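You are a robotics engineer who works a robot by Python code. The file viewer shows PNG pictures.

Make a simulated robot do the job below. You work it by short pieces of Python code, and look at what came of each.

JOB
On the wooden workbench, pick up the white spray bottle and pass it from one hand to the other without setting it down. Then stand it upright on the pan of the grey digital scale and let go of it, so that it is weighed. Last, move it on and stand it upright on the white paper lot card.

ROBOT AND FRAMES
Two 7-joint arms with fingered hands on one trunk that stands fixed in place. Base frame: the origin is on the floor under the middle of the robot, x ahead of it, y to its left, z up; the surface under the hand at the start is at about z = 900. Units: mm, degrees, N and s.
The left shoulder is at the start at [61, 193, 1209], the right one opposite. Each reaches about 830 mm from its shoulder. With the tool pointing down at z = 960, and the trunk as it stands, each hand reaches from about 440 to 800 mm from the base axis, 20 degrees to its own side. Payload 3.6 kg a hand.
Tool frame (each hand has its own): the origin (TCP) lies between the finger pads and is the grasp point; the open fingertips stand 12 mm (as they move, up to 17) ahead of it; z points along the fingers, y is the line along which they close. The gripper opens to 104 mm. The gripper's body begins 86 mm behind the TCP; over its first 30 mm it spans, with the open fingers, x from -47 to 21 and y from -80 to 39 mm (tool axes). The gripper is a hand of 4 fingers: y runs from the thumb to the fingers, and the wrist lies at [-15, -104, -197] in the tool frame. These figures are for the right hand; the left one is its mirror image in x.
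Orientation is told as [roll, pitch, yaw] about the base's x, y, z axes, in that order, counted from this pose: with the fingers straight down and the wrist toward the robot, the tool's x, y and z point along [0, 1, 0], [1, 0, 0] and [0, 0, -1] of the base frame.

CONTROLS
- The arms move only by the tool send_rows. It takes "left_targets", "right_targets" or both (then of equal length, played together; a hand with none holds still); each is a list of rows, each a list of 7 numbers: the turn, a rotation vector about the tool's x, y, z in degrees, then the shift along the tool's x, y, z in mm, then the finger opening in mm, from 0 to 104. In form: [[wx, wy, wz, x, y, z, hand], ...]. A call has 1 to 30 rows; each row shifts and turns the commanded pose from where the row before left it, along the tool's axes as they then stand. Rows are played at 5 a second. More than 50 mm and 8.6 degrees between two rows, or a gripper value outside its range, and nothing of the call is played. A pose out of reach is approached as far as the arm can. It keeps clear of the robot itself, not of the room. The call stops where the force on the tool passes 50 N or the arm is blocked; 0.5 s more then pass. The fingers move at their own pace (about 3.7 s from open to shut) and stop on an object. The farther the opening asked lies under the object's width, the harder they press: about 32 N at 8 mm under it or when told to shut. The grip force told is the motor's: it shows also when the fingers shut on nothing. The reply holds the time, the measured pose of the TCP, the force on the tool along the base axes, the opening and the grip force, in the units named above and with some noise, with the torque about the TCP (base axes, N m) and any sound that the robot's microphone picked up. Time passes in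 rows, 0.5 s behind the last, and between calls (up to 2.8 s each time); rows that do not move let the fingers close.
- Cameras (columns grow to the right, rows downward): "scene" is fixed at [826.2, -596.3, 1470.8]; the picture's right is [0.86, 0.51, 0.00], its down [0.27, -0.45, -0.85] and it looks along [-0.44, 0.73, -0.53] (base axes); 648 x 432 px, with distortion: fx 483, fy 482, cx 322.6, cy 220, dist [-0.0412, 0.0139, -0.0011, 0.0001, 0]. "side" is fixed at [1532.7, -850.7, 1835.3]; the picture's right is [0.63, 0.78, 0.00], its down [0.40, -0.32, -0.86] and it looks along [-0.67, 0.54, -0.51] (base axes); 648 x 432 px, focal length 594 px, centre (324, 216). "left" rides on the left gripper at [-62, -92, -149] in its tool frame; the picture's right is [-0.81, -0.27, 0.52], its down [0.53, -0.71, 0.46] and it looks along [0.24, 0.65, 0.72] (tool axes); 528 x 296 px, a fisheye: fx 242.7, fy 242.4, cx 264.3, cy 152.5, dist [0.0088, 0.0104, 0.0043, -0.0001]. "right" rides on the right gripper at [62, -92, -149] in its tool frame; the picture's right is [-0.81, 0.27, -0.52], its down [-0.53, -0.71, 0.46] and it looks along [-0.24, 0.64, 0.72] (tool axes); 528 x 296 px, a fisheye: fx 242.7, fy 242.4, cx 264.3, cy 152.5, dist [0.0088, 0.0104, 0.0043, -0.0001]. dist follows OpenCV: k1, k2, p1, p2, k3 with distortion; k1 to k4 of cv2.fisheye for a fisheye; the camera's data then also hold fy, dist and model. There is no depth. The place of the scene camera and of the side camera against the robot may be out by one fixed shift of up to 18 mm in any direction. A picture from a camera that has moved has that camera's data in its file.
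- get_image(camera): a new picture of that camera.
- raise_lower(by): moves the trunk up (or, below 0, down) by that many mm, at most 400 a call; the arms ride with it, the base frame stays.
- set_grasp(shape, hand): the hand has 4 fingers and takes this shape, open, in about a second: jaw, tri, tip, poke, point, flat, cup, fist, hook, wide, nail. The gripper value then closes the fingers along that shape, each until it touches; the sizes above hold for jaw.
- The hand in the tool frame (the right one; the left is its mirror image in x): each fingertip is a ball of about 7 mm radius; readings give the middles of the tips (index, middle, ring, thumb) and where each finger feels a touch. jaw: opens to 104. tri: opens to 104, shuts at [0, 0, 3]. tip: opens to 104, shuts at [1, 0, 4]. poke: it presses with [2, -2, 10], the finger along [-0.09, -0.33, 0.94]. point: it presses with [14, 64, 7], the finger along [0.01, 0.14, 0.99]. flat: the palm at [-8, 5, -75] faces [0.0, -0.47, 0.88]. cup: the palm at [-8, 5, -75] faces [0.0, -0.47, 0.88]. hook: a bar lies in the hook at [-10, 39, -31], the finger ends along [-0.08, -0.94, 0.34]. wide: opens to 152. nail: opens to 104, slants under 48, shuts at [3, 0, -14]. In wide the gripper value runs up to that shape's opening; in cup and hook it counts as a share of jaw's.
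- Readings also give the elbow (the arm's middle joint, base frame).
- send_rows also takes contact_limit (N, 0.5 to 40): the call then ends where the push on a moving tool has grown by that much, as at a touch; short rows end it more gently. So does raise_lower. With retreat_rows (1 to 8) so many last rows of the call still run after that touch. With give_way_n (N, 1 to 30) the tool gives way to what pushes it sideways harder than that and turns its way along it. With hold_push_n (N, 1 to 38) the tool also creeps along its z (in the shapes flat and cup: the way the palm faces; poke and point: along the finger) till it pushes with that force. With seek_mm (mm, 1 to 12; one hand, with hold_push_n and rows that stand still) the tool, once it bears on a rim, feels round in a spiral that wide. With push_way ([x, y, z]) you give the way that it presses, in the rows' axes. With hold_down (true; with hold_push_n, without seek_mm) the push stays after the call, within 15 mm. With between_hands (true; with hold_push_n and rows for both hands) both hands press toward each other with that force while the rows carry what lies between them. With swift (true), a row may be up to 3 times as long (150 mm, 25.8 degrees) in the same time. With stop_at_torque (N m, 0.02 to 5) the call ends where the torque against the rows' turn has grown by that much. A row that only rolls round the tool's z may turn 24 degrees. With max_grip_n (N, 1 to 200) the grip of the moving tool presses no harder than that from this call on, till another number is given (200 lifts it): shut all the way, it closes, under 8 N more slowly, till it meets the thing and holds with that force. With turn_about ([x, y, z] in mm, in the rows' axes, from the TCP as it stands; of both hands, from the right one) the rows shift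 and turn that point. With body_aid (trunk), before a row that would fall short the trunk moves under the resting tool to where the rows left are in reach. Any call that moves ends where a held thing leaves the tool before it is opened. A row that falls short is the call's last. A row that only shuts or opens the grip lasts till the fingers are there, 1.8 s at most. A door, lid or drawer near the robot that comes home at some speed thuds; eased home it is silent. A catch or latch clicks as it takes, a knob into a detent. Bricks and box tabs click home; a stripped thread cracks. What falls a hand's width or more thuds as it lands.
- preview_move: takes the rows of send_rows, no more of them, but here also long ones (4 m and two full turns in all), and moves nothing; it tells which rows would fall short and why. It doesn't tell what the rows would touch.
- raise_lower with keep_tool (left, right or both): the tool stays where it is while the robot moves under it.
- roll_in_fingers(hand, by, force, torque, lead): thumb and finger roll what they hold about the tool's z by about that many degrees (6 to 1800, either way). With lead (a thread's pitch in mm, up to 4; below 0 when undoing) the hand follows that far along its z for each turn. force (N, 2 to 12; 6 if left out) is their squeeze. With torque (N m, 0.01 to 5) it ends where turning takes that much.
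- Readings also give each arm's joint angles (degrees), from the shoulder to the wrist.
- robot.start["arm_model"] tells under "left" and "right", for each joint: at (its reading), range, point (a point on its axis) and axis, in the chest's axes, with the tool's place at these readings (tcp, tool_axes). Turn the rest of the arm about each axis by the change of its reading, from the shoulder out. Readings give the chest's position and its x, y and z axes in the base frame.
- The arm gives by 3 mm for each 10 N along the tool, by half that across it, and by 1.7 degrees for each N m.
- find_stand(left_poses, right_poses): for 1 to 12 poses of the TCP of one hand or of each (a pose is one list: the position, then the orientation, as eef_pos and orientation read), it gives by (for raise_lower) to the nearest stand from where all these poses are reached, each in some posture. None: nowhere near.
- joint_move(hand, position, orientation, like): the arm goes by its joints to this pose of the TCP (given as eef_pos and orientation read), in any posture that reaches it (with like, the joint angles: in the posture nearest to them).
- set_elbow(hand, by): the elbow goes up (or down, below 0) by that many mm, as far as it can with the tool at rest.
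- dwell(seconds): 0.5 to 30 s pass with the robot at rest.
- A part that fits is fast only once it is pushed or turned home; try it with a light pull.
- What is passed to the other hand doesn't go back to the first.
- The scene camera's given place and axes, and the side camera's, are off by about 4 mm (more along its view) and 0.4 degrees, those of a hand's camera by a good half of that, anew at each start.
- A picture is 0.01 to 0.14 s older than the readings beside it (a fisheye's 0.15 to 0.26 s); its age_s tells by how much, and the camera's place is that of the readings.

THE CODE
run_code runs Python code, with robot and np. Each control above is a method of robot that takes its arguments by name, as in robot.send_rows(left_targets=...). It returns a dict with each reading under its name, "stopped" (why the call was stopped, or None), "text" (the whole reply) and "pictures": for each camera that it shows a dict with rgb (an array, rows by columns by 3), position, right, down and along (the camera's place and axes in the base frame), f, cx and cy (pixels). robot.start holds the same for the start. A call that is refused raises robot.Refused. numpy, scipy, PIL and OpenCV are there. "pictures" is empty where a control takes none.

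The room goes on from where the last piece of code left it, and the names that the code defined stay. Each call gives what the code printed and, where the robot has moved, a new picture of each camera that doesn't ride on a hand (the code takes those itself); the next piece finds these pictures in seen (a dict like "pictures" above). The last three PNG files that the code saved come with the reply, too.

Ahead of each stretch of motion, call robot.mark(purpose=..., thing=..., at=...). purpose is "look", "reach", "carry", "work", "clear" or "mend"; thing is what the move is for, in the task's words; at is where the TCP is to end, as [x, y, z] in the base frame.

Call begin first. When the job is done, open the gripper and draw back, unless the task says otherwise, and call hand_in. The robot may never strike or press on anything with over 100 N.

Request:
begin()

```text
The code runs in /workdir/runs/start0.
t: 0.0
left_eef_pos: [457.6, 193.1, 1210.3]
left_orientation: [0.0, -0.1, 0.0]
left_wrist_force: [-0.4, -0.6, 0.7]
left_wrist_torque: [0.0, 0.0, 0.01]
left_width: 103.5
left_grasp_force: 0.0
left_shape: jaw
left_fingertips: [[-6.3, 57.8, 3.2], [10.5, 59.0, 4.3], [27.8, 60.2, -0.3], [-0.1, -58.8, 2.6]]
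left_joint angles: [9.1, 133.3, 38.9, 119.7, 103.2, -60.0, 58.1]
left_elbow: [140.6, 407.8, 1423.3]
right_eef_pos: [369.6, -201.4, 1242.3]
right_orientation: [0.0, 0.0, 0.0]
right_wrist_force: [0.5, 0.2, -0.1]
right_wrist_torque: [-0.03, -0.02, 0.0]
right_width: 103.7
right_grasp_force: 0.1
right_shape: jaw
right_fingertips: [[6.5, 57.5, 3.6], [-11.0, 59.4, 4.9], [-27.8, 59.0, -0.1], [-0.1, -58.7, 2.2]]
right_joint angles: [28.1, 127.2, 36.0, 129.8, -67.6, 68.6, -122.9]
right_elbow: [70.6, -430.4, 1411.5]
trunk travel left (down, up): [-440.0, 96.0]
chest position: [42.2, 0.6, 1216.9]
chest axes: [[0.9106, -0.0002, -0.4132], [0.0002, 1.0, 0.0], [0.4132, -0.0001, 0.9106]]
at 0 s; pictures: scene, side
```

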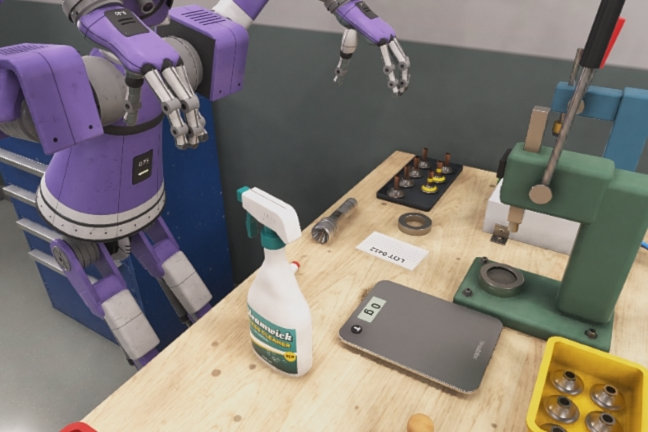

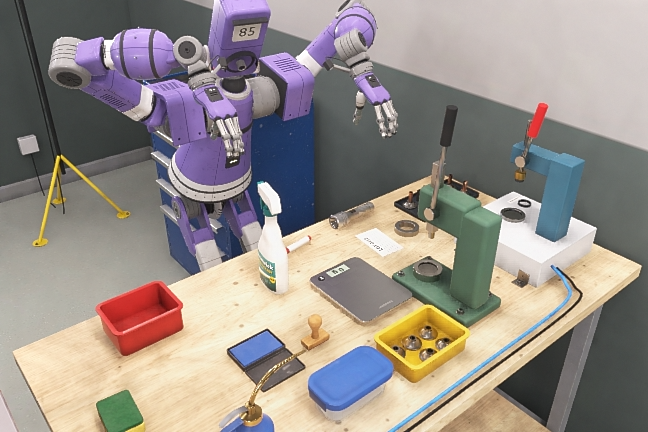

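```python
import cv2, json
from PIL import Image
print(robot.start.keys())
P=dict(robot.start['pictures'])
for k,v in P.items(): print(k,{a:b for a,b in v.items() if a!='rgb'})
print(robot.start['arm_model'])
def save(img,name,box=None,s=3):
    im=Image.fromarray(np.asarray(img).astype(np.uint8))
    if box: im=im.crop(box)
    im=im.resize((int(im.width*s),int(im.height*s)),Image.BICUBIC); im.save(name)
save(P['scene']['rgb'],'a.png',(200,160,360,400),5)
save(P['side']['rgb'],'b.png',(220,160,340,310),7)
for c in ['left','right']:
    r=robot.get_image(camera=c); print(r.keys()); P[c]=r['pictures'][c]; print({a:b for a,b in P[c].items() if a!='rgb'})
save(np.vstack([P['left']['rgb'],P['right']['rgb']]),'c.png',None,2)
```

```text
dict_keys(['stopped', 'text', 't', 'left_eef_pos', 'left_orientation', 'left_wrist_force', 'left_wrist_torque', 'left_width', 'left_grasp_force', 'left_shape', 'left_fingertips', 'left_joint angles', 'left_elbow', 'right_eef_pos', 'right_orientation', 'right_wrist_force', 'right_wrist_torque', 'right_width', 'right_grasp_force', 'right_shape', 'right_fingertips', 'right_joint angles', 'right_elbow', 'trunk travel left (down, up)', 'chest position', 'chest axes', 'pictures', 'arm_model'])
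scene {'position': array([ 826.2, -596.3, 1470.8]), 'right': array([0.8587, 0.5126, 0.    ]), 'down': array([ 0.2706, -0.4534, -0.8492]), 'along': array([-0.4353,  0.7292, -0.528 ]), 'f': 483.0, 'cx': 322.6, 'cy': 220.0, 'fy': 482.0, 'dist': array([-0.0412,  0.0139, -0.0011,  0.0001,  0.    ]), 'model': 'radial', 'age_s': 0.075}
right {'position': array([ 276.1, -140. , 1391.9]), 'right': array([ 0.2742, -0.8101,  0.5181]), 'down': array([-0.7139, -0.5325, -0.4548]), 'along': array([ 0.6443, -0.2451, -0.7244]), 'f': 242.7, 'cx': 264.3, 'cy': 152.5, 'fy': 242.4, 'dist': array([ 0.0088,  0.0104,  0.0043, -0.0001]), 'model': 'fisheye', 'age_s': 0.215}
left {'position': array([ 364.6,  132.2, 1360. ]), 'right': array([-0.2739, -0.81  , -0.5184]), 'down': array([-0.7127,  0.5329, -0.4561]), 'along': array([ 0.6458,  0.2446, -0.7234]), 'f': 242.7, 'cx': 264.3, 'cy': 152.5, 'fy': 242.4, 'dist': array([ 0.0088,  0.0104,  0.0043, -0.0001]), 'model': 'fisheye', 'age_s': 0.219}
side {'position': array([1532.7, -850.7, 1835.3]), 'right': array([0.6304, 0.7762, 0.    ]), 'down': array([ 0.3953, -0.3211, -0.8606]), 'along': array([-0.668 ,  0.5425, -0.5093]), 'f': 593.5, 'cx': 324.0, 'cy': 216.0, 'age_s': 0.086}
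{'left': {'at': [9.14, 133.28, 38.91, 119.71, 103.18, -60.03, 58.08], 'range': [[-66.0, 170.0], [-23.0, 147.0], [-147.0, 147.0], [2.0, 144.0], [-164.0, 164.0], [-115.0, 115.0], [-172.0, 172.0]], 'point': [[20.0, 124.6, 0.0], [20.0, 192.6, 0.0], [9.8, 260.7, 63.4], [6.3, 407.2, 227.9], [74.2, 351.7, 268.5], [203.1, 207.8, 300.6], [251.4, 207.8, 274.4]], 'axis': [[0.0, -1.0, 0.0], [0.9873, 0.0, 0.1589], [0.109, -0.728, -0.6769], [0.7101, 0.5335, -0.4595], [-0.6582, 0.7348, -0.164], [-0.4054, -0.5295, -0.7452], [-0.8784, -0.0002, 0.478]], 'slides': [False, False, False, False, False, False, False], 'tcp': [379.8, 192.8, 164.3], 'tool_axes': [[-0.0006, 1.0, -0.0006], [0.9104, 0.0008, 0.4138], [0.4138, -0.0003, -0.9104]]}, 'right': {'at': [28.13, 127.19, 35.97, 129.75, -67.63, 68.65, -122.85], 'range': [[-66.0, 170.0], [-23.0, 147.0], [-147.0, 147.0], [2.0, 144.0], [-164.0, 164.0], [-115.0, 115.0], [-172.0, 172.0]], 'point': [[20.0, -124.6, 0.0], [20.0, -192.6, 0.0], [-6.7, -267.2, 49.9], [-54.5, -430.8, 189.5], [0.0, -369.9, 241.1], [109.9, -216.7, 293.9], [158.2, -216.7, 267.6]], 'axis': [[0.0, -1.0, 0.0], [-0.8819, 0.0, -0.4715], [-0.285, -0.7966, 0.5331], [-0.8219, 0.4892, 0.2917], [0.5614, 0.7824, 0.2697], [-0.4018, 0.5426, -0.7377], [0.8782, 0.0001, -0.4782]], 'slides': [False, False, False, False, False, False, False], 'tcp': [286.6, -201.7, 157.5], 'tool_axes': [[0.0, 1.0, 0.0002], [0.9105, -0.0001, 0.4136], [0.4136, 0.0002, -0.9105]]}}
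dict_keys(['stopped', 'text', 'taken', 'pictures'])
{'position': array([ 364.6,  132.2, 1360. ]), 'right': array([-0.2739, -0.81  , -0.5184]), 'down': array([-0.7127,  0.5329, -0.4561]), 'along': array([ 0.6458,  0.2446, -0.7234]), 'f': 242.7, 'cx': 264.3, 'cy': 152.5, 'fy': 242.4, 'dist': array([ 0.0088,  0.0104,  0.0043, -0.0001]), 'model': 'fisheye', 'age_s': 0.219}
dict_keys(['stopped', 'text', 'taken', 'pictures'])
{'position': array([ 276.1, -140. , 1391.9]), 'right': array([ 0.2742, -0.8101,  0.5181]), 'down': array([-0.7139, -0.5325, -0.4548]), 'along': array([ 0.6443, -0.2451, -0.7244]), 'f': 242.7, 'cx': 264.3, 'cy': 152.5, 'fy': 242.4, 'dist': array([ 0.0088,  0.0104,  0.0043, -0.0001]), 'model': 'fisheye', 'age_s': 0.215}
at 0 s; pictures: a.png, b.png, c.png
```

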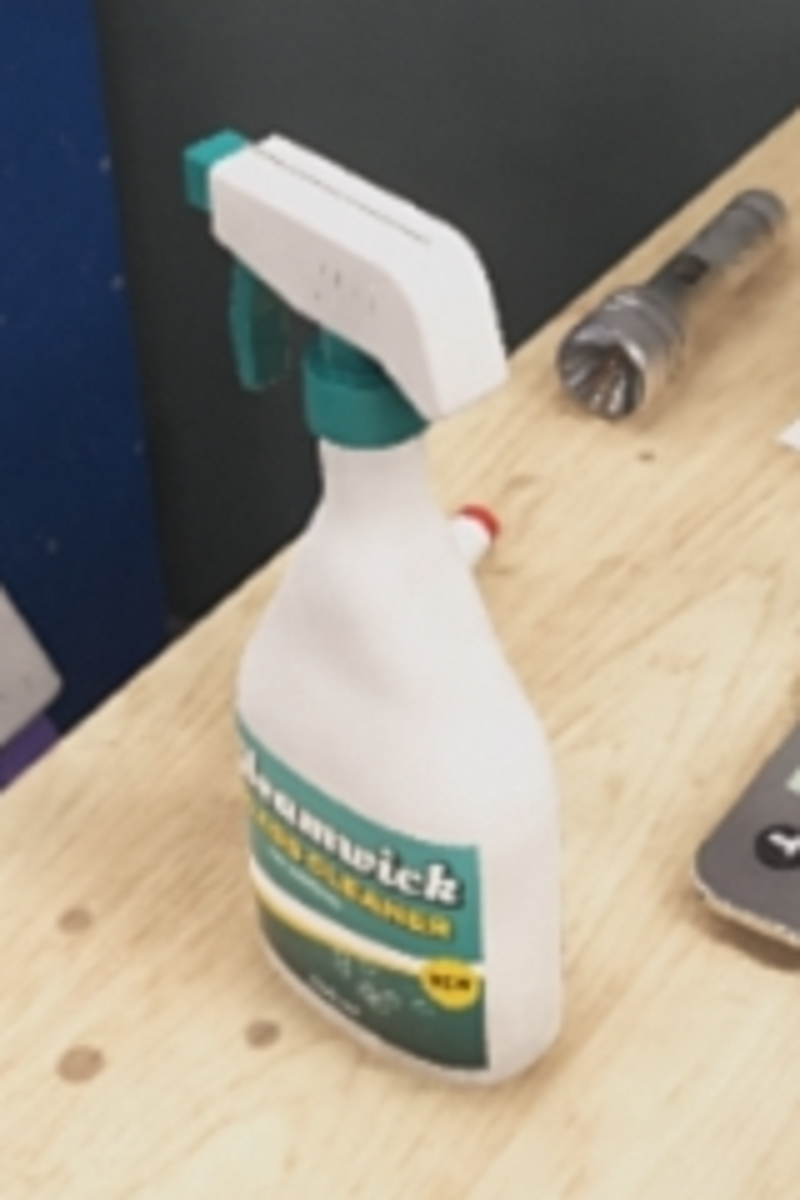

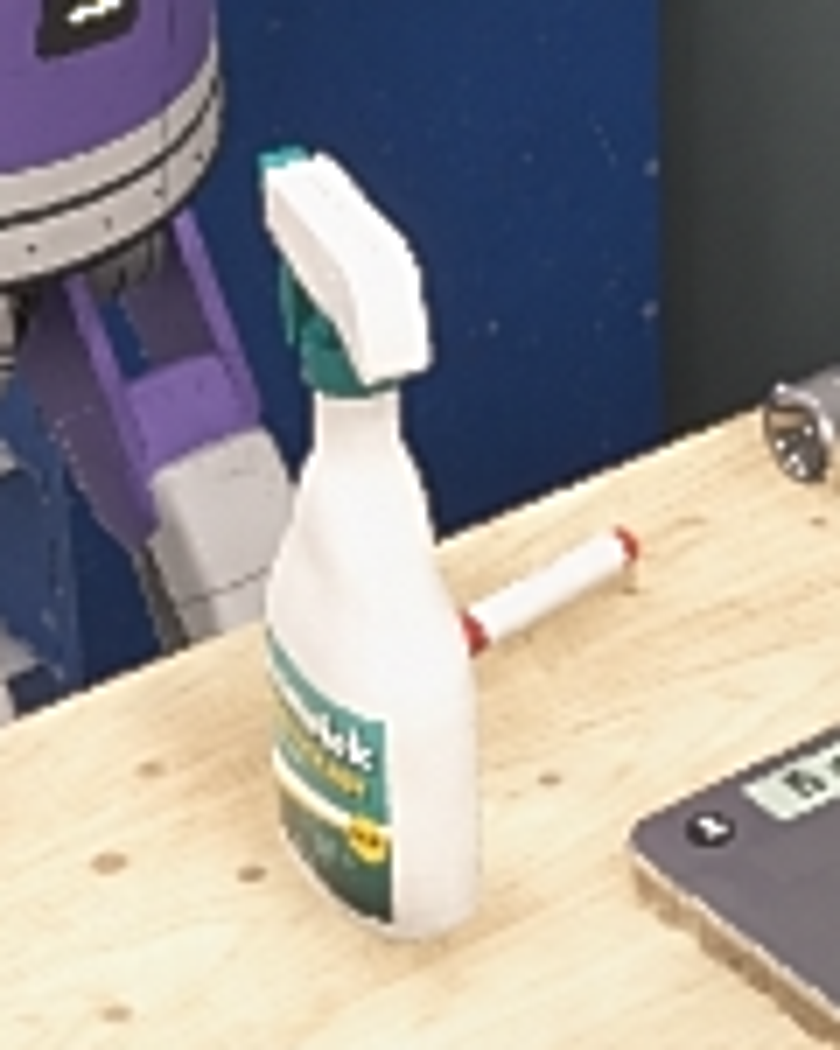

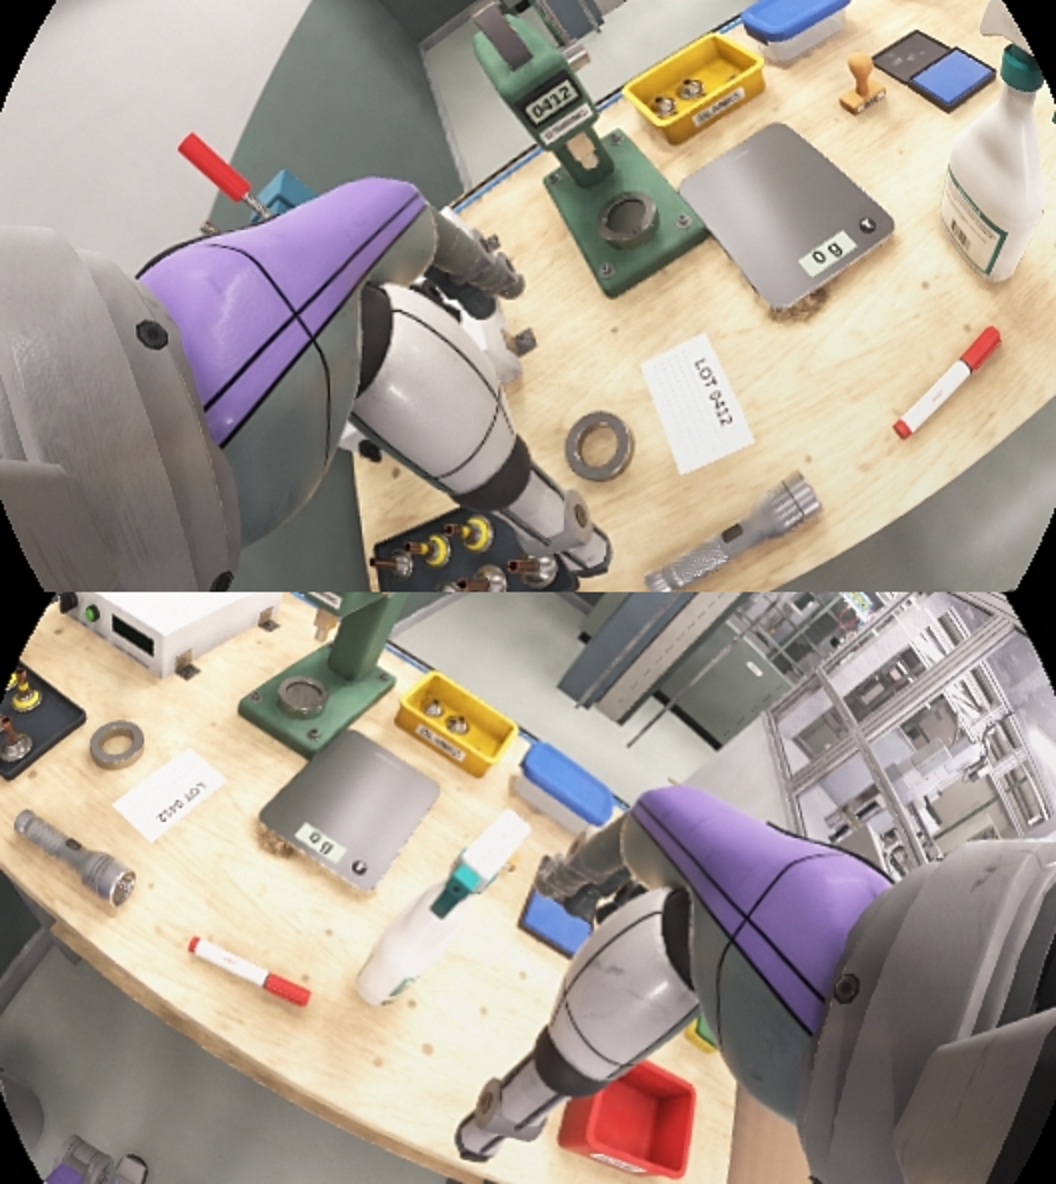

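```python
from scipy.spatial.transform import Rotation as Rot
from scipy.optimize import least_squares
def Kof(c): return np.array([[c['f'],0,c['cx']],[0,c.get('fy',c['f']),c['cy']],[0,0,1.]])
def Rof(c): return np.array([c['right'],c['down'],c['along']])
def proj(c,X):
    X=np.atleast_2d(np.array(X,float)); q=(X-c['position'])@Rof(c).T
    m=c.get('model')
    if m=='fisheye':
        r=np.hypot(q[:,0],q[:,1]); th=np.arctan2(r,q[:,2]); k=c['dist']
        td=th*(1+k[0]*th**2+k[1]*th**4+k[2]*th**6+k[3]*th**8)
        x=q[:,0]/r*td;y=q[:,1]/r*td
        return np.c_[c['f']*x+c['cx'],c['fy']*y+c['cy']]
    d=c['dist'] if m else np.zeros(5)
    return cv2.projectPoints(q,np.zeros(3),np.zeros(3),Kof(c),np.array(d,float))[0][:,0]
def ray(c,uv):
    m=c.get('model')
    if m=='fisheye':
        x=(uv[0]-c['cx'])/c['f'];y=(uv[1]-c['cy'])/c['fy'];td=np.hypot(x,y);th=td;k=c['dist']
        for i in range(20): th=td/(1+k[0]*th**2+k[1]*th**4+k[2]*th**6+k[3]*th**8)
        v=np.array([x/td*np.sin(th),y/td*np.sin(th),np.cos(th)])
    else:
        d=c['dist'] if m else np.zeros(5)
        p=cv2.undistortPoints(np.array([[uv]],float),Kof(c),np.array(d,float))[0,0]; v=np.array([p[0],p[1],1])
    v=Rof(c).T@v; return v/np.linalg.norm(v)
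def onz(c,uv,z):
    v=ray(c,uv); return c['position']+v*(z-c['position'][2])/v[2]
def tri(obs):
    A=np.zeros((3,3));b=np.zeros(3)
    for c,uv in obs:
        v=ray(c,uv);M=np.eye(3)-np.outer(v,v);A+=M;b+=M@c['position']
    X=np.linalg.solve(A,b)
    return X.round(1),[ (proj(c,X)[0]-uv).round(1).tolist() for c,uv in obs]
def zoom(c,box,s,name,pts=None,step=10,lines=None):
    im=Image.fromarray(c['rgb']).crop(box); im=im.resize((int(im.width*s),int(im.height*s)),Image.BICUBIC); a=np.array(im)
    T=lambda p:(int(round((p[0]+.5-box[0])*s)),int(round((p[1]+.5-box[1])*s)))
    for u in range((box[0]//step+1)*step,box[2],step):
        x=T((u,0))[0]; cv2.line(a,(x,0),(x,8),(255,0,0),1)
        if u%(2*step)==0: cv2.putText(a,str(u),(x-12,20),0,.4,(255,0,0),1)
    for v in range((box[1]//step+1)*step,box[3],step):
        y=T((0,v))[1]; cv2.line(a,(0,y),(8,y),(255,0,0),1)
        if v%(2*step)==0: cv2.putText(a,str(v),(10,y+4),0,.4,(255,0,0),1)
    if pts is not None:
        for p in proj(c,pts): cv2.circle(a,T(p),2,(255,0,255),-1)
    if lines is not None:
        for L in lines:
            q=np.array([T(p) for p in proj(c,L)],np.int32); cv2.polylines(a,[q],False,(255,0,0),1)
    if name: Image.fromarray(a).save(name)
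    return a
zoom(P['scene'],(320,190,540,410),5,'a.png')
zoom(P['left'],(300,0,528,260),4,'b.png')
zoom(P['right'],(40,50,280,220),5,'c.png');
```

```text
at 0 s; pictures: a.png, b.png, c.png
```

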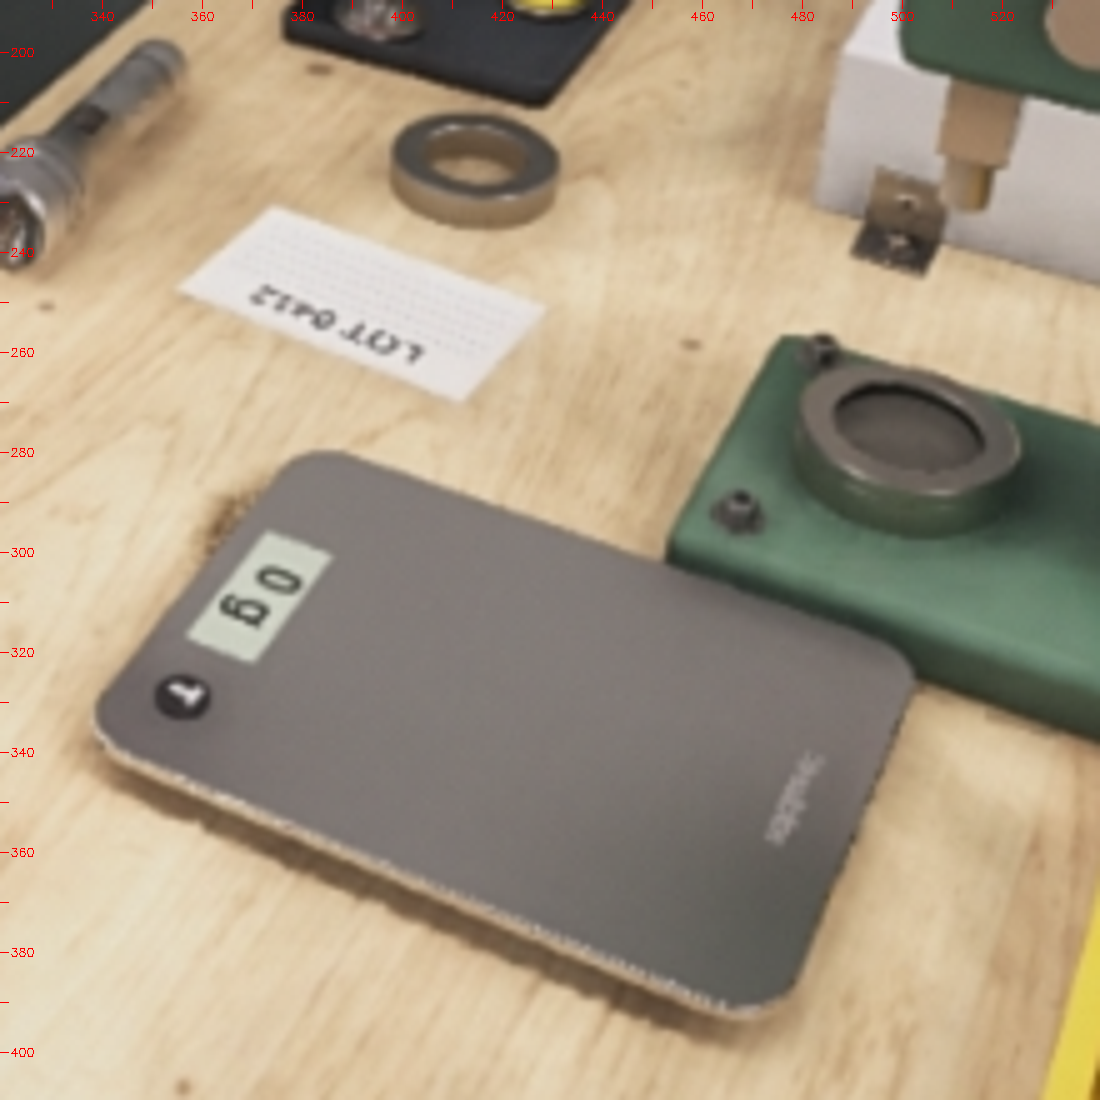

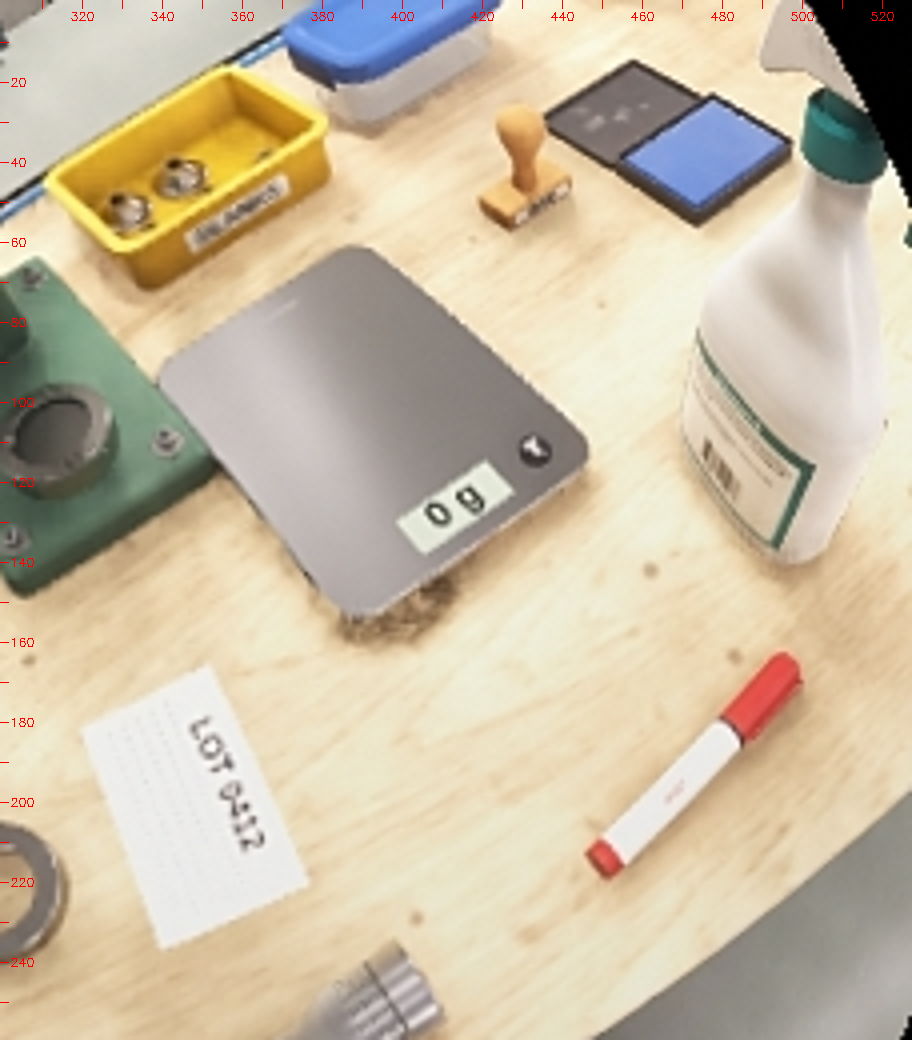

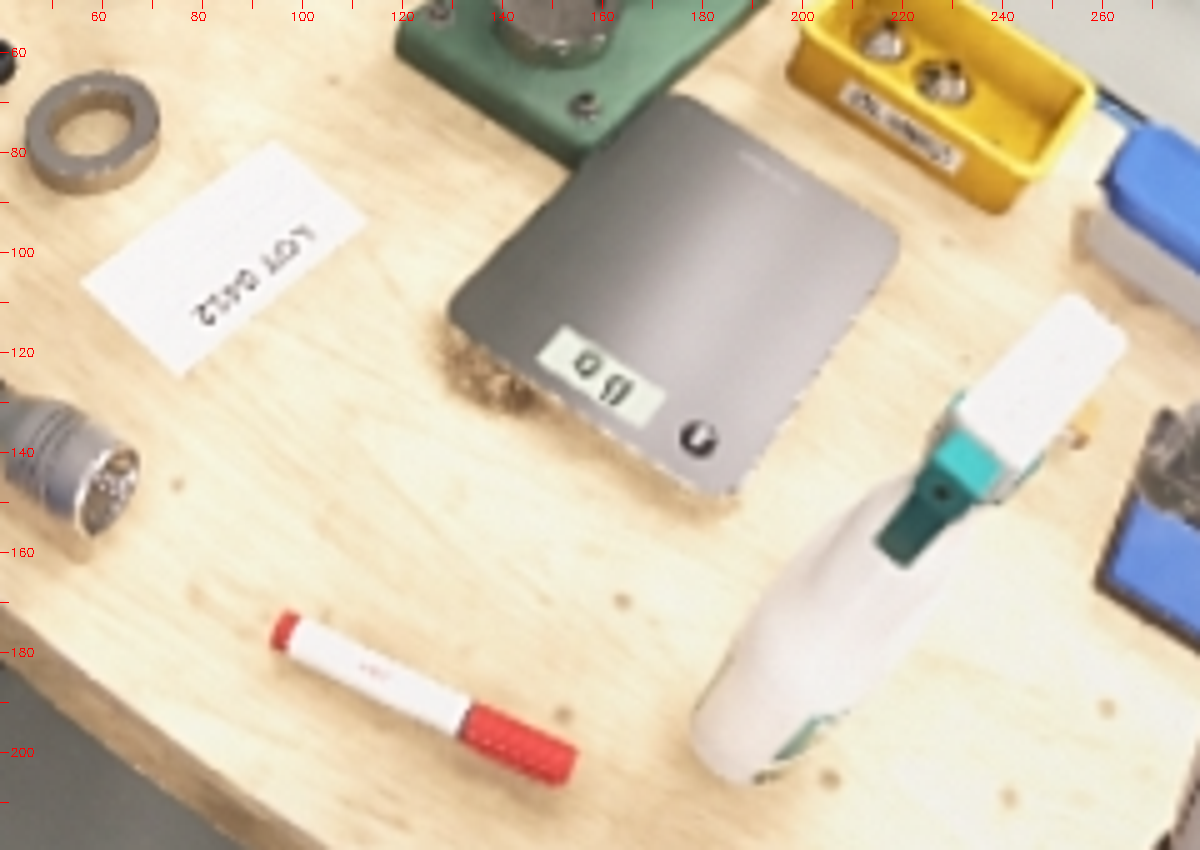

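```python
zoom(P['side'],(270,195,450,335),6,'a.png'); zoom(P['side'],(380,90,620,340),4,'b.png');
```

```text
at 0 s; pictures: a.png, b.png
```

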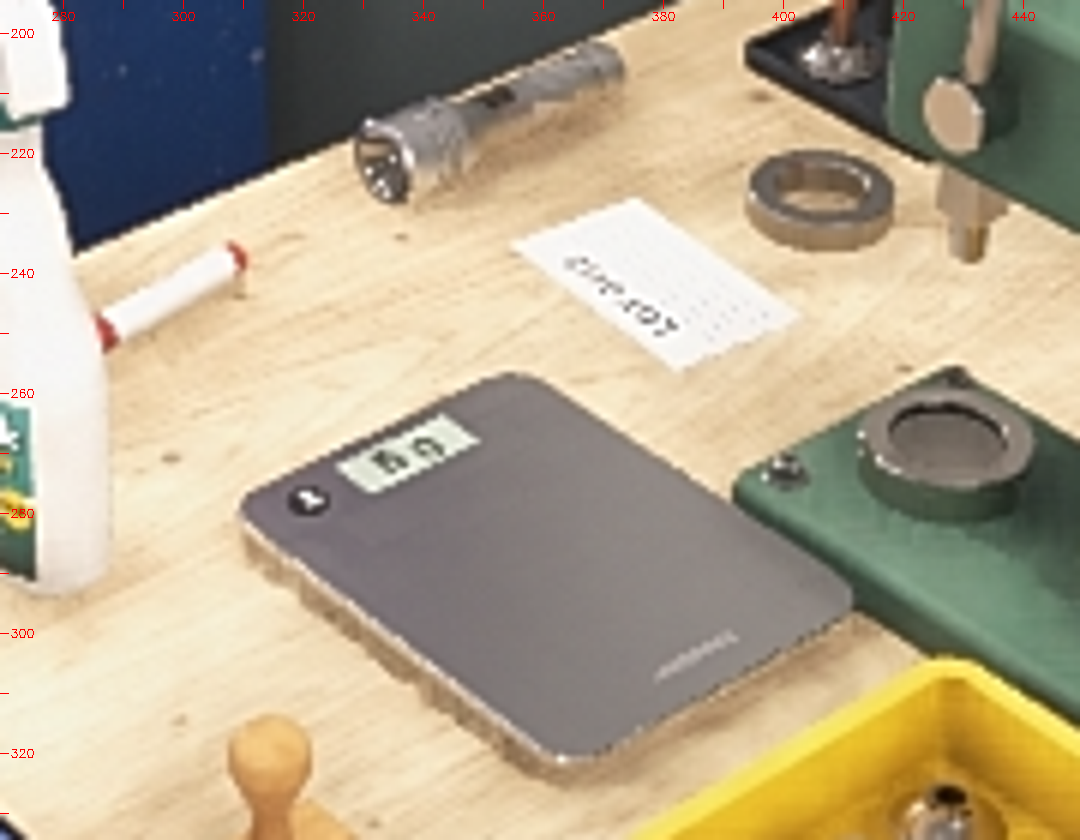

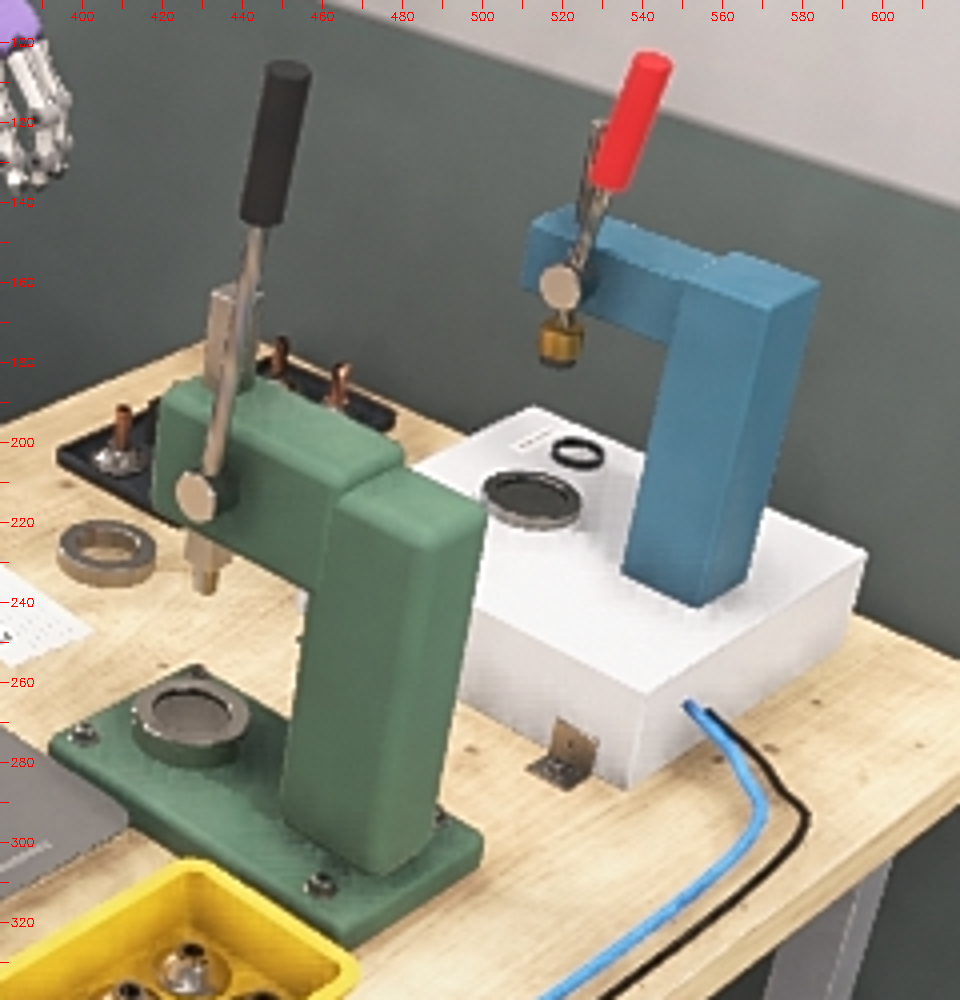

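```python
Z={'scene':(320,190,5),'left':(300,0,4),'right':(40,50,5),'side':(270,195,6)}
def U(b,p): return np.array([b[0]+p[0]/b[2]-.5,b[1]+p[1]/b[2]-.5])
raw={'A':[(177,289),(310,884),(180,377),(511,246)],'B':[(463,403),(208,665),(369,219),(681,371)],'C':[(547,307),(80,730),(274,140),(802,317)],'D':[(273,205),(162,950),(80,284),(636,197)],
'T':[(182,697),(535,450),(698,438),(309,501)],'d1':[(266,530),(424,555),(536,360),(446,414)],'d2':[(332,554),(396,519),(564,325),(481,440)],'d3':[(256,662),(485,460),(666,394),(371,494)],'d4':[(185,637),(516,492),(641,429),(335,466)],
'k1':[None,(651,570),(622,601),(171,458)],'k2':[(46,306),(417,917),(177,485),(402,237)],'k3':[(691,344),(28,660),(333,79),(904,368)],'k4':[(183,1086),(601,303),(966,358),(180,720)]}
cams=['scene','left','right','side']
OB={k:{c:U(Z[c],p) for c,p in zip(cams,v) if p} for k,v in raw.items()}
for k,o in OB.items():
    print(k,tri([(P[c],o[c]) for c in o]), tri([(P[c],o[c]) for c in ['left','right']])[0])
for p in [(829,779),(1107,708),(1009,797)]: print('r',onz(P['right'],U(Z['right'],p),900))
for p in [(262,1033),(81,1063),(75,919)]: print('sc',onz(P['scene'],U((200,160,5),p),900))
for p in [(251,873),(108,862),(150,768),(117,1013)]: print('si',onz(P['side'],U((220,160,7),p),900))
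```

```text
A (array([473.9, 123.2, 913.2]), [[0.6, -1.6], [3.8, -0.6], [-2.2, -2.2], [0.1, 2.2]]) [483.6 129.6 886.5]
B (array([599.8, 113.3, 912.1]), [[0.1, -1.8], [2.8, -0.2], [-1.4, -2.4], [-0.2, 2.3]]) [614.1 118.  888.1]
C (array([605.5, 186.5, 913.6]), [[-0.1, -1.6], [3.3, -0.2], [-1.6, -2.8], [0.1, 2.3]]) [624.8 197.5 882. ]
D (array([480.7, 197.6, 914.3]), [[0.5, -1.5], [3.8, -0.2], [-2.2, -3.0], [-0.2, 2.4]]) [492.4 209.6 881.5]
T (array([587.6, -91.6, 928.5]), [[0.9, -3.0], [2.9, -0.1], [-0.7, -1.1], [0.4, 2.3]]) [597.4 -93.2 913.9]
d1 (array([575.7,  -7.1, 928.6]), [[0.7, -2.3], [3.0, -0.2], [-1.4, -2.1], [-0.2, 2.4]]) [587.2  -7.5 909.1]
d2 (array([600.2,  -7.4, 929.1]), [[0.6, -2.4], [2.9, 0.2], [-0.8, -1.9], [0.0, 2.2]]) [611.4  -7.4 912.1]
d3 (array([599.8, -66.8, 927.9]), [[-0.0, -2.4], [2.9, 0.0], [-0.7, -1.6], [0.7, 2.2]]) [610.1 -68.2 912.3]
d4 (array([575.2, -67.2, 928.2]), [[0.4, -2.8], [2.9, -0.3], [-1.0, -1.4], [0.4, 2.4]]) [585.1 -68.6 912.3]
k1 (array([ 505.6, -101.4,  913. ]), [[3.1, -0.6], [-1.5, -1.5], [1.0, 1.1]]) [ 514.1 -104.6  894.1]
k2 (array([434.1,  88.5, 912.2]), [[1.1, -1.8], [4.2, -0.4], [-2.2, -2.0], [0.1, 2.3]]) [441.8  93.2 886.9]
k3 (array([661.5, 195.4, 910.9]), [[-0.4, -1.8], [3.0, 0.1], [-1.1, -2.8], [0.1, 2.4]]) [682.8 206.2 881. ]
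k4 (array([ 663.2, -202.8,  930.2]), [[12.6, -10.7], [-2.4, -9.3], [-1.5, 18.2], [5.2, -1.7]]) [ 634.5 -168.2  982. ]
r [ 488.86860536 -222.83916256  900.        ]
r [ 597.48974309 -335.08677927  900.        ]
r [ 525.89766253 -303.4242821   900.        ]
sc [ 478.60023522 -222.31210578  900.        ]
sc [ 439.44915261 -259.44749063  900.        ]
sc [ 398.84856322 -216.10647872  900.        ]
si [ 463.20852843 -211.25842227  900.        ]
si [ 424.07776593 -248.78119659  900.        ]
si [ 383.16847672 -204.69480198  900.        ]
si [ 501.59085868 -292.99024555  900.        ]
at 0 s; pictures: none, as the robot has not moved
```

```python
R0=np.array([[0,1,0],[1,0,0],[0,0,-1.]]).T
def ori2R(o): return Rot.from_euler('xyz',o,degrees=True).as_matrix()@R0
def R2ori(R): return Rot.from_matrix(R@R0.T).as_euler('xyz',degrees=True)
def tips(r,h): return np.array(r[h+'_eef_pos'])+np.array(r[h+'_fingertips'])@ori2R(r[h+'_orientation']).T
S=robot.start
tp=np.vstack([tips(S,'left'),tips(S,'right')])
a=zoom(P['scene'],(110,50,220,160),6,None,tp);b=zoom(P['scene'],(320,0,430,110),6,None,tp)
Image.fromarray(np.hstack([a,b])).save('a.png')
a=zoom(P['side'],(180,90,270,180),7,None,tp);b=zoom(P['side'],(330,60,420,150),7,None,tp)
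Image.fromarray(np.hstack([a,b])).save('b.png')
```

```text
at 0 s; pictures: a.png, b.png
```

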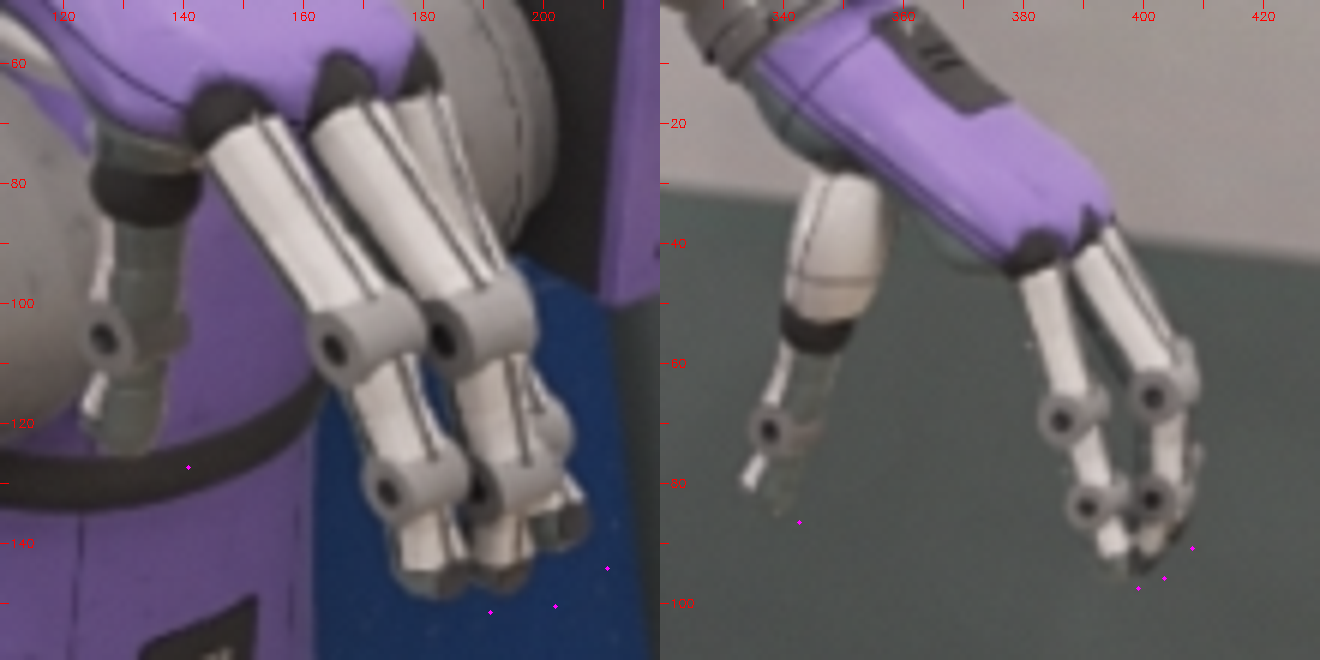

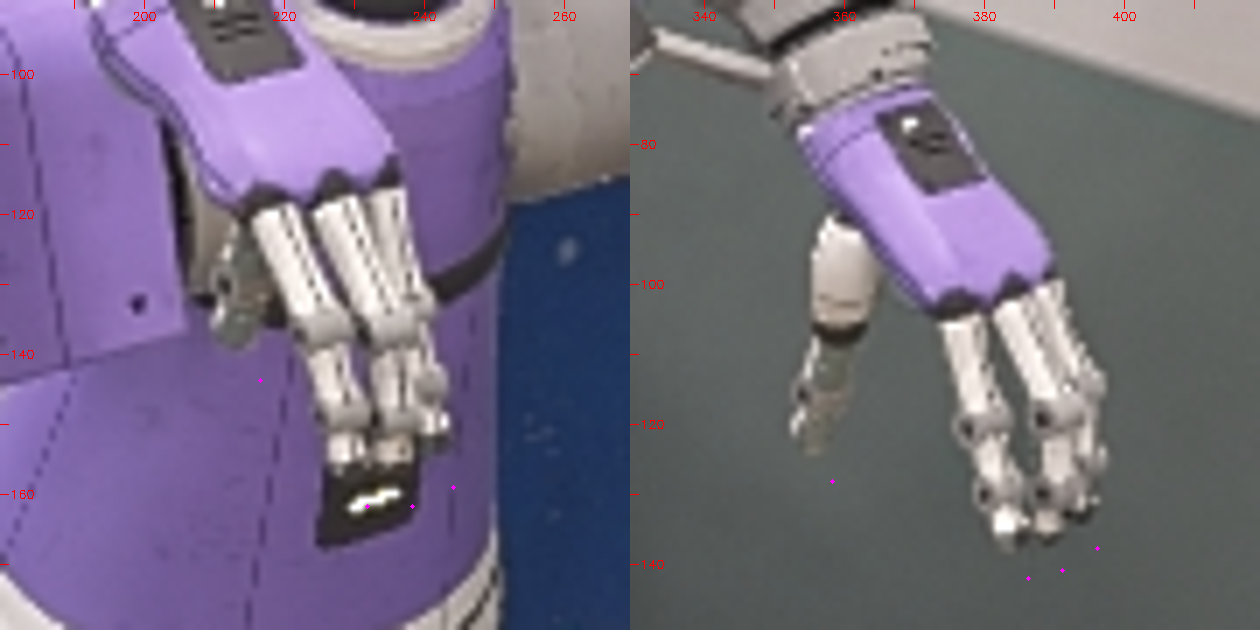

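```python
known=[]
tl,tr=tips(S,'left'),tips(S,'right')
for X,p in zip(tr,[(555,525),(500,565),(437,570),(133,425)]): known.append(('scene',X,U((110,50,6),p)))
for X,p in zip(tl,[(1116,560),(1143,553),(1168,522),(775,495)]): known.append(('scene',X,U((320,0,6),(p[0]-660,p[1]))))
for X,p in zip(tr,[(434,436),(393,458),(347,458),(239,330)]): known.append(('side',X,U((180,90,7),p)))
for X,p in zip(tl,[(1009,536),(1045,530),(1079,505),(814,437)]): known.append(('side',X,U((330,60,7),(p[0]-630,p[1]))))
del OB['k4']['scene']
OB['k5']={'right':U(Z['right'],(829,779)),'scene':U((200,160,5),(262,1033)),'side':U((220,160,7),(251,873))}
OB['k6']={'scene':U((200,160,5),(81,1063)),'side':U((220,160,7),(108,862))}
OB['k7']={'scene':U((200,160,5),(75,919)),'side':U((220,160,7),(150,768))}
OB['k8']={'right':U(Z['right'],(1009,797)),'side':U((220,160,7),(117,1013))}
names=list(OB)
def adj(c,d):
    c=dict(c); R=Rot.from_rotvec(np.radians(d[3:])).as_matrix()
    c['position']=c['position']+d[:3]
    for k in ['right','down','along']: c[k]=R@c[k]
    return c
def res(x):
    D=x[:24].reshape(4,6); sh=x[24:27]; zt,zs=x[27:29]; X=x[29:].reshape(-1,3)
    C={c:adj(P[c],D[i]+(np.r_[sh,0,0,0] if c in('scene','side') else 0)) for i,c in enumerate(cams)}
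    r=[]
    for k,p in zip(names,X):
        for c,uv in OB[k].items(): r+=list((proj(C[c],p)[0]-uv)/.4)
        r.append((p[2]-(zs if k[0] in 'Td' else zt))/.4)
    for c,p,uv in known: r+=list((proj(C[c],p)[0]-uv)/.8)
    for i,c in enumerate(cams):
        f=1 if c in('scene','side') else .55
        r+=list(D[i,:3]/(3.5*f))+list(D[i,3:]/(.3*f))
    r+=list(sh/12)
    res.C=C
    return np.array(r)
x0=np.r_[np.zeros(27),900,918,np.concatenate([onz(P[list(OB[k])[0]],list(OB[k].values())[0],900) for k in names])]
so=least_squares(res,x0); x=so.x; res(x); C=res.C
np.set_printoptions(precision=2,suppress=True,linewidth=150)
print(so.cost,len(so.fun)); print(x[:24].reshape(4,6),x[24:29]); PT=dict(zip(names,x[29:].reshape(-1,3))); print(PT)
DC={c:x[:24].reshape(4,6)[i]+(np.r_[x[24:27],0,0,0] if c in('scene','side') else 0) for i,c in enumerate(cams)}
zt,zs=x[27:29]
print('card',np.mean([PT[k] for k in 'ABCD'],0))
for p in [(82,735),(308,440),(925,660),(775,1030)]: print(onz(C['scene'],U(Z['scene'],p),zs))
```

```text
1506.0656251299838 194
[[-7.16 -2.75 -0.54  0.15  0.39 -0.09]
 [-1.8  -1.52 -6.18 -0.45 -0.14  0.69]
 [ 2.36 -2.26  2.34  1.08  0.88 -1.06]
 [ 8.2   3.59 -0.67 -0.3   0.28  0.48]] [ 12.23   9.85 -14.17 902.5  918.49]
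{'A': array([477.78, 126.29, 902.61]), 'B': array([604.84, 115.28, 902.27]), 'C': array([610.66, 189.79, 902.57]), 'D': array([484.53, 201.66, 902.78]), 'T': array([592.84, -91.08, 918.52]), 'd1': array([580.81,  -6.02, 918.48]), 'd2': array([605.61,  -6.32, 918.64]), 'd3': array([605.32, -66.05, 918.39]), 'd4': array([580.55, -66.54, 918.39]), 'k1': array([ 510.07, -102.01,  902.09]), 'k2': array([437.79,  91.14, 902.45]), 'k3': array([666.85, 197.44, 901.98]), 'k4': array([ 676.09, -201.5 ,  905.61]), 'k5': array([ 486.11, -220.28,  901.24]), 'k6': array([ 450.98, -258.42,  902.44]), 'k7': array([ 411.06, -215.74,  902.46]), 'k8': array([ 519.49, -299.21,  901.45])}
card [544.45 158.26 902.56]
[ 573.54 -120.77  918.49]
[571.81  46.31 918.49]
[789.09  42.57 918.49]
[ 787.94 -122.5   918.49]
at 0 s; pictures: none, as the robot has not moved
```

```python
for k in names: print(k,{c:(proj(C[c],PT[k])[0]-uv).round(1).tolist() for c,uv in OB[k].items()})
del OB['k4']['right']
so=least_squares(res,x0,loss='soft_l1'); x=so.x; res(x); C=res.C
print(so.cost,len(so.fun)); print(x[:24].reshape(4,6),x[24:29]); PT=dict(zip(names,x[29:].reshape(-1,3))); print(PT)
DC={c:x[:24].reshape(4,6)[i]+(np.r_[x[24:27],0,0,0] if c in('scene','side') else 0) for i,c in enumerate(cams)}
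zt,zs=x[27:29]
for k in names: print(k,{c:(proj(C[c],PT[k])[0]-uv).round(1).tolist() for c,uv in OB[k].items()})
for c,p,uv in known: print(c,(proj(C[c],p)[0]-uv))
print('card',np.mean([PT[k] for k in 'ABCD'],0))
for p in [(82,735),(308,440),(925,660),(775,1030)]: print(onz(C['scene'],U(Z['scene'],p),zs))
```

```text
A {'scene': [-0.2, 0.2], 'left': [-0.3, -0.2], 'right': [-0.2, 0.3], 'side': [0.2, -0.0]}
B {'scene': [0.1, -0.1], 'left': [0.3, -0.3], 'right': [-0.5, -0.7], 'side': [-0.5, 0.1]}
C {'scene': [0.1, 0.1], 'left': [0.7, -0.5], 'right': [-1.2, -0.2], 'side': [0.3, 0.3]}
D {'scene': [-0.0, 0.3], 'left': [-0.3, -0.3], 'right': [-0.5, 0.6], 'side': [0.2, 0.4]}
T {'scene': [0.2, 0.2], 'left': [0.8, 1.3], 'right': [0.4, -1.9], 'side': [-0.7, 0.2]}
d1 {'scene': [0.2, 0.2], 'left': [0.5, 0.7], 'right': [-0.1, -1.7], 'side': [-1.0, 0.3]}
d2 {'scene': [0.3, 0.4], 'left': [0.6, 1.1], 'right': [0.1, -1.5], 'side': [-0.8, 0.3]}
d3 {'scene': [-0.3, 0.4], 'left': [0.7, 1.0], 'right': [0.4, -2.3], 'side': [-0.3, -0.0]}
d4 {'scene': [-0.2, 0.1], 'left': [0.6, 0.9], 'right': [0.4, -1.9], 'side': [-0.6, 0.2]}
k1 {'left': [0.9, 1.1], 'right': [1.0, -1.9], 'side': [-0.4, -0.6]}
k2 {'scene': [-0.0, -0.2], 'left': [-0.1, 0.2], 'right': [0.5, 0.0], 'side': [0.0, -0.1]}
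k3 {'scene': [0.1, -0.6], 'left': [1.0, -0.8], 'right': [-0.9, -0.9], 'side': [0.0, -0.2]}
k4 {'left': [-6.1, -4.3], 'right': [-2.5, 16.5], 'side': [5.9, 2.3]}
k5 {'right': [1.4, -1.8], 'scene': [-0.7, -1.1], 'side': [-0.6, -0.8]}
k6 {'scene': [0.1, 0.1], 'side': [-0.2, -0.4]}
k7 {'scene': [0.1, 0.1], 'side': [-0.2, -0.2]}
k8 {'right': [0.7, -1.6], 'side': [-1.2, -2.1]}
19.670779544376522 192
[[-0.63  3.62 -1.12  0.12 -0.06 -0.04]
 [ 0.82 -0.96 -4.17 -0.16  0.06  0.16]
 [-0.26  1.17  5.32  0.17 -0.02  0.07]
 [ 1.01 -2.81  0.41 -0.1  -0.2  -0.08]] [  4.37   4.01 -10.26 901.57 919.53]
{'A': array([479.29, 127.86, 901.62]), 'B': array([606.62, 117.  , 901.68]), 'C': array([612.39, 191.9 , 901.9 ]), 'D': array([485.93, 203.6 , 901.7 ]), 'T': array([594.92, -90.5 , 919.6 ]), 'd1': array([582.58,  -5.27, 919.47]), 'd2': array([607.38,  -5.37, 919.64]), 'd3': array([607.26, -65.37, 919.49]), 'd4': array([582.58, -65.89, 919.43]), 'k1': array([ 512.46, -101.55,  901.45]), 'k2': array([439.24,  92.5 , 901.37]), 'k3': array([668.54, 199.46, 901.43]), 'k4': array([ 656.26, -205.19,  901.6 ]), 'k5': array([ 490.69, -221.13,  901.47]), 'k6': array([ 452.59, -257.89,  901.57]), 'k7': array([ 412.86, -215.25,  901.57]), 'k8': array([ 528.03, -301.56,  901.54])}
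A {'scene': [-0.2, 0.2], 'left': [-0.1, -0.2], 'right': [-0.2, 0.1], 'side': [0.1, -0.0]}
B {'scene': [0.0, 0.1], 'left': [-0.2, 0.0], 'right': [-0.1, 0.1], 'side': [-0.1, 0.1]}
C {'scene': [0.1, 0.3], 'left': [0.3, 0.2], 'right': [-0.4, 0.1], 'side': [0.5, 0.3]}
D {'scene': [-0.0, 0.3], 'left': [0.1, 0.2], 'right': [-0.1, -0.2], 'side': [-0.0, 0.3]}
T {'scene': [0.1, -0.0], 'left': [-0.1, 0.1], 'right': [-0.0, 0.3], 'side': [-0.1, 0.1]}
d1 {'scene': [0.1, -0.1], 'left': [-0.0, -0.1], 'right': [-0.1, -0.1], 'side': [-0.6, 0.1]}
d2 {'scene': [0.2, 0.1], 'left': [-0.1, 0.4], 'right': [0.2, 0.1], 'side': [-0.2, -0.0]}
d3 {'scene': [-0.4, 0.1], 'left': [-0.1, 0.0], 'right': [0.2, -0.1], 'side': [0.3, -0.2]}
d4 {'scene': [-0.2, -0.2], 'left': [-0.2, -0.2], 'right': [0.0, 0.0], 'side': [0.0, 0.1]}
k1 {'left': [0.0, -0.2], 'right': [-0.1, -0.0], 'side': [-0.0, -0.3]}
k2 {'scene': [-0.1, -0.3], 'left': [0.1, -0.1], 'right': [0.0, -0.3], 'side': [-0.1, -0.1]}
k3 {'scene': [-0.0, -0.3], 'left': [0.6, -0.0], 'right': [0.2, -0.1], 'side': [0.3, -0.2]}
k4 {'left': [0.1, 0.0], 'side': [0.1, 0.1]}
k5 {'right': [0.2, 0.1], 'scene': [0.1, -0.1], 'side': [-0.0, -0.1]}
k6 {'scene': [-0.0, 0.0], 'side': [0.1, -0.1]}
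k7 {'scene': [0.0, -0.0], 'side': [-0.1, 0.1]}
k8 {'right': [-0.0, -0.1], 'side': [-0.1, -0.1]}
scene [0.14 0.37]
scene [ 0.35 -0.08]
scene [-0.34 -0.11]
scene [0.28 0.44]
scene [-0.13 -0.03]
scene [-0.23 -0.58]
scene [ 0.26 -0.3 ]
scene [-0.19 -0.14]
side [-0.21  0.5 ]
side [-0.26  0.11]
side [-0.16  0.03]
side [0.03 0.5 ]
side [ 0.19 -0.35]
side [-0.07 -0.56]
side [ 0.15 -0.08]
side [0.2  0.11]
card [546.06 160.09 901.73]
[ 575.93 -120.7   919.53]
[574.09  46.27 919.53]
[791.23  44.71 919.53]
[ 790.22 -120.79  919.53]
at 0 s; pictures: none, as the robot has not moved
```

```python
a=zoom(C['scene'],(225,175,325,385),6,None); b=zoom(C['side'],(245,170,305,296),10,None)
Image.fromarray(np.hstack([a,b])).save('a.png')
a=zoom(C['left'],(455,0,528,150),7,None); b=zoom(C['right'],(170,105,275,210),10,None)
Image.fromarray(np.hstack([a,b])).save('b.png')
zoom(C['scene'],(440,0,648,360),3,'c.png');
```

```text
at 0 s; pictures: a.png, b.png, c.png
```

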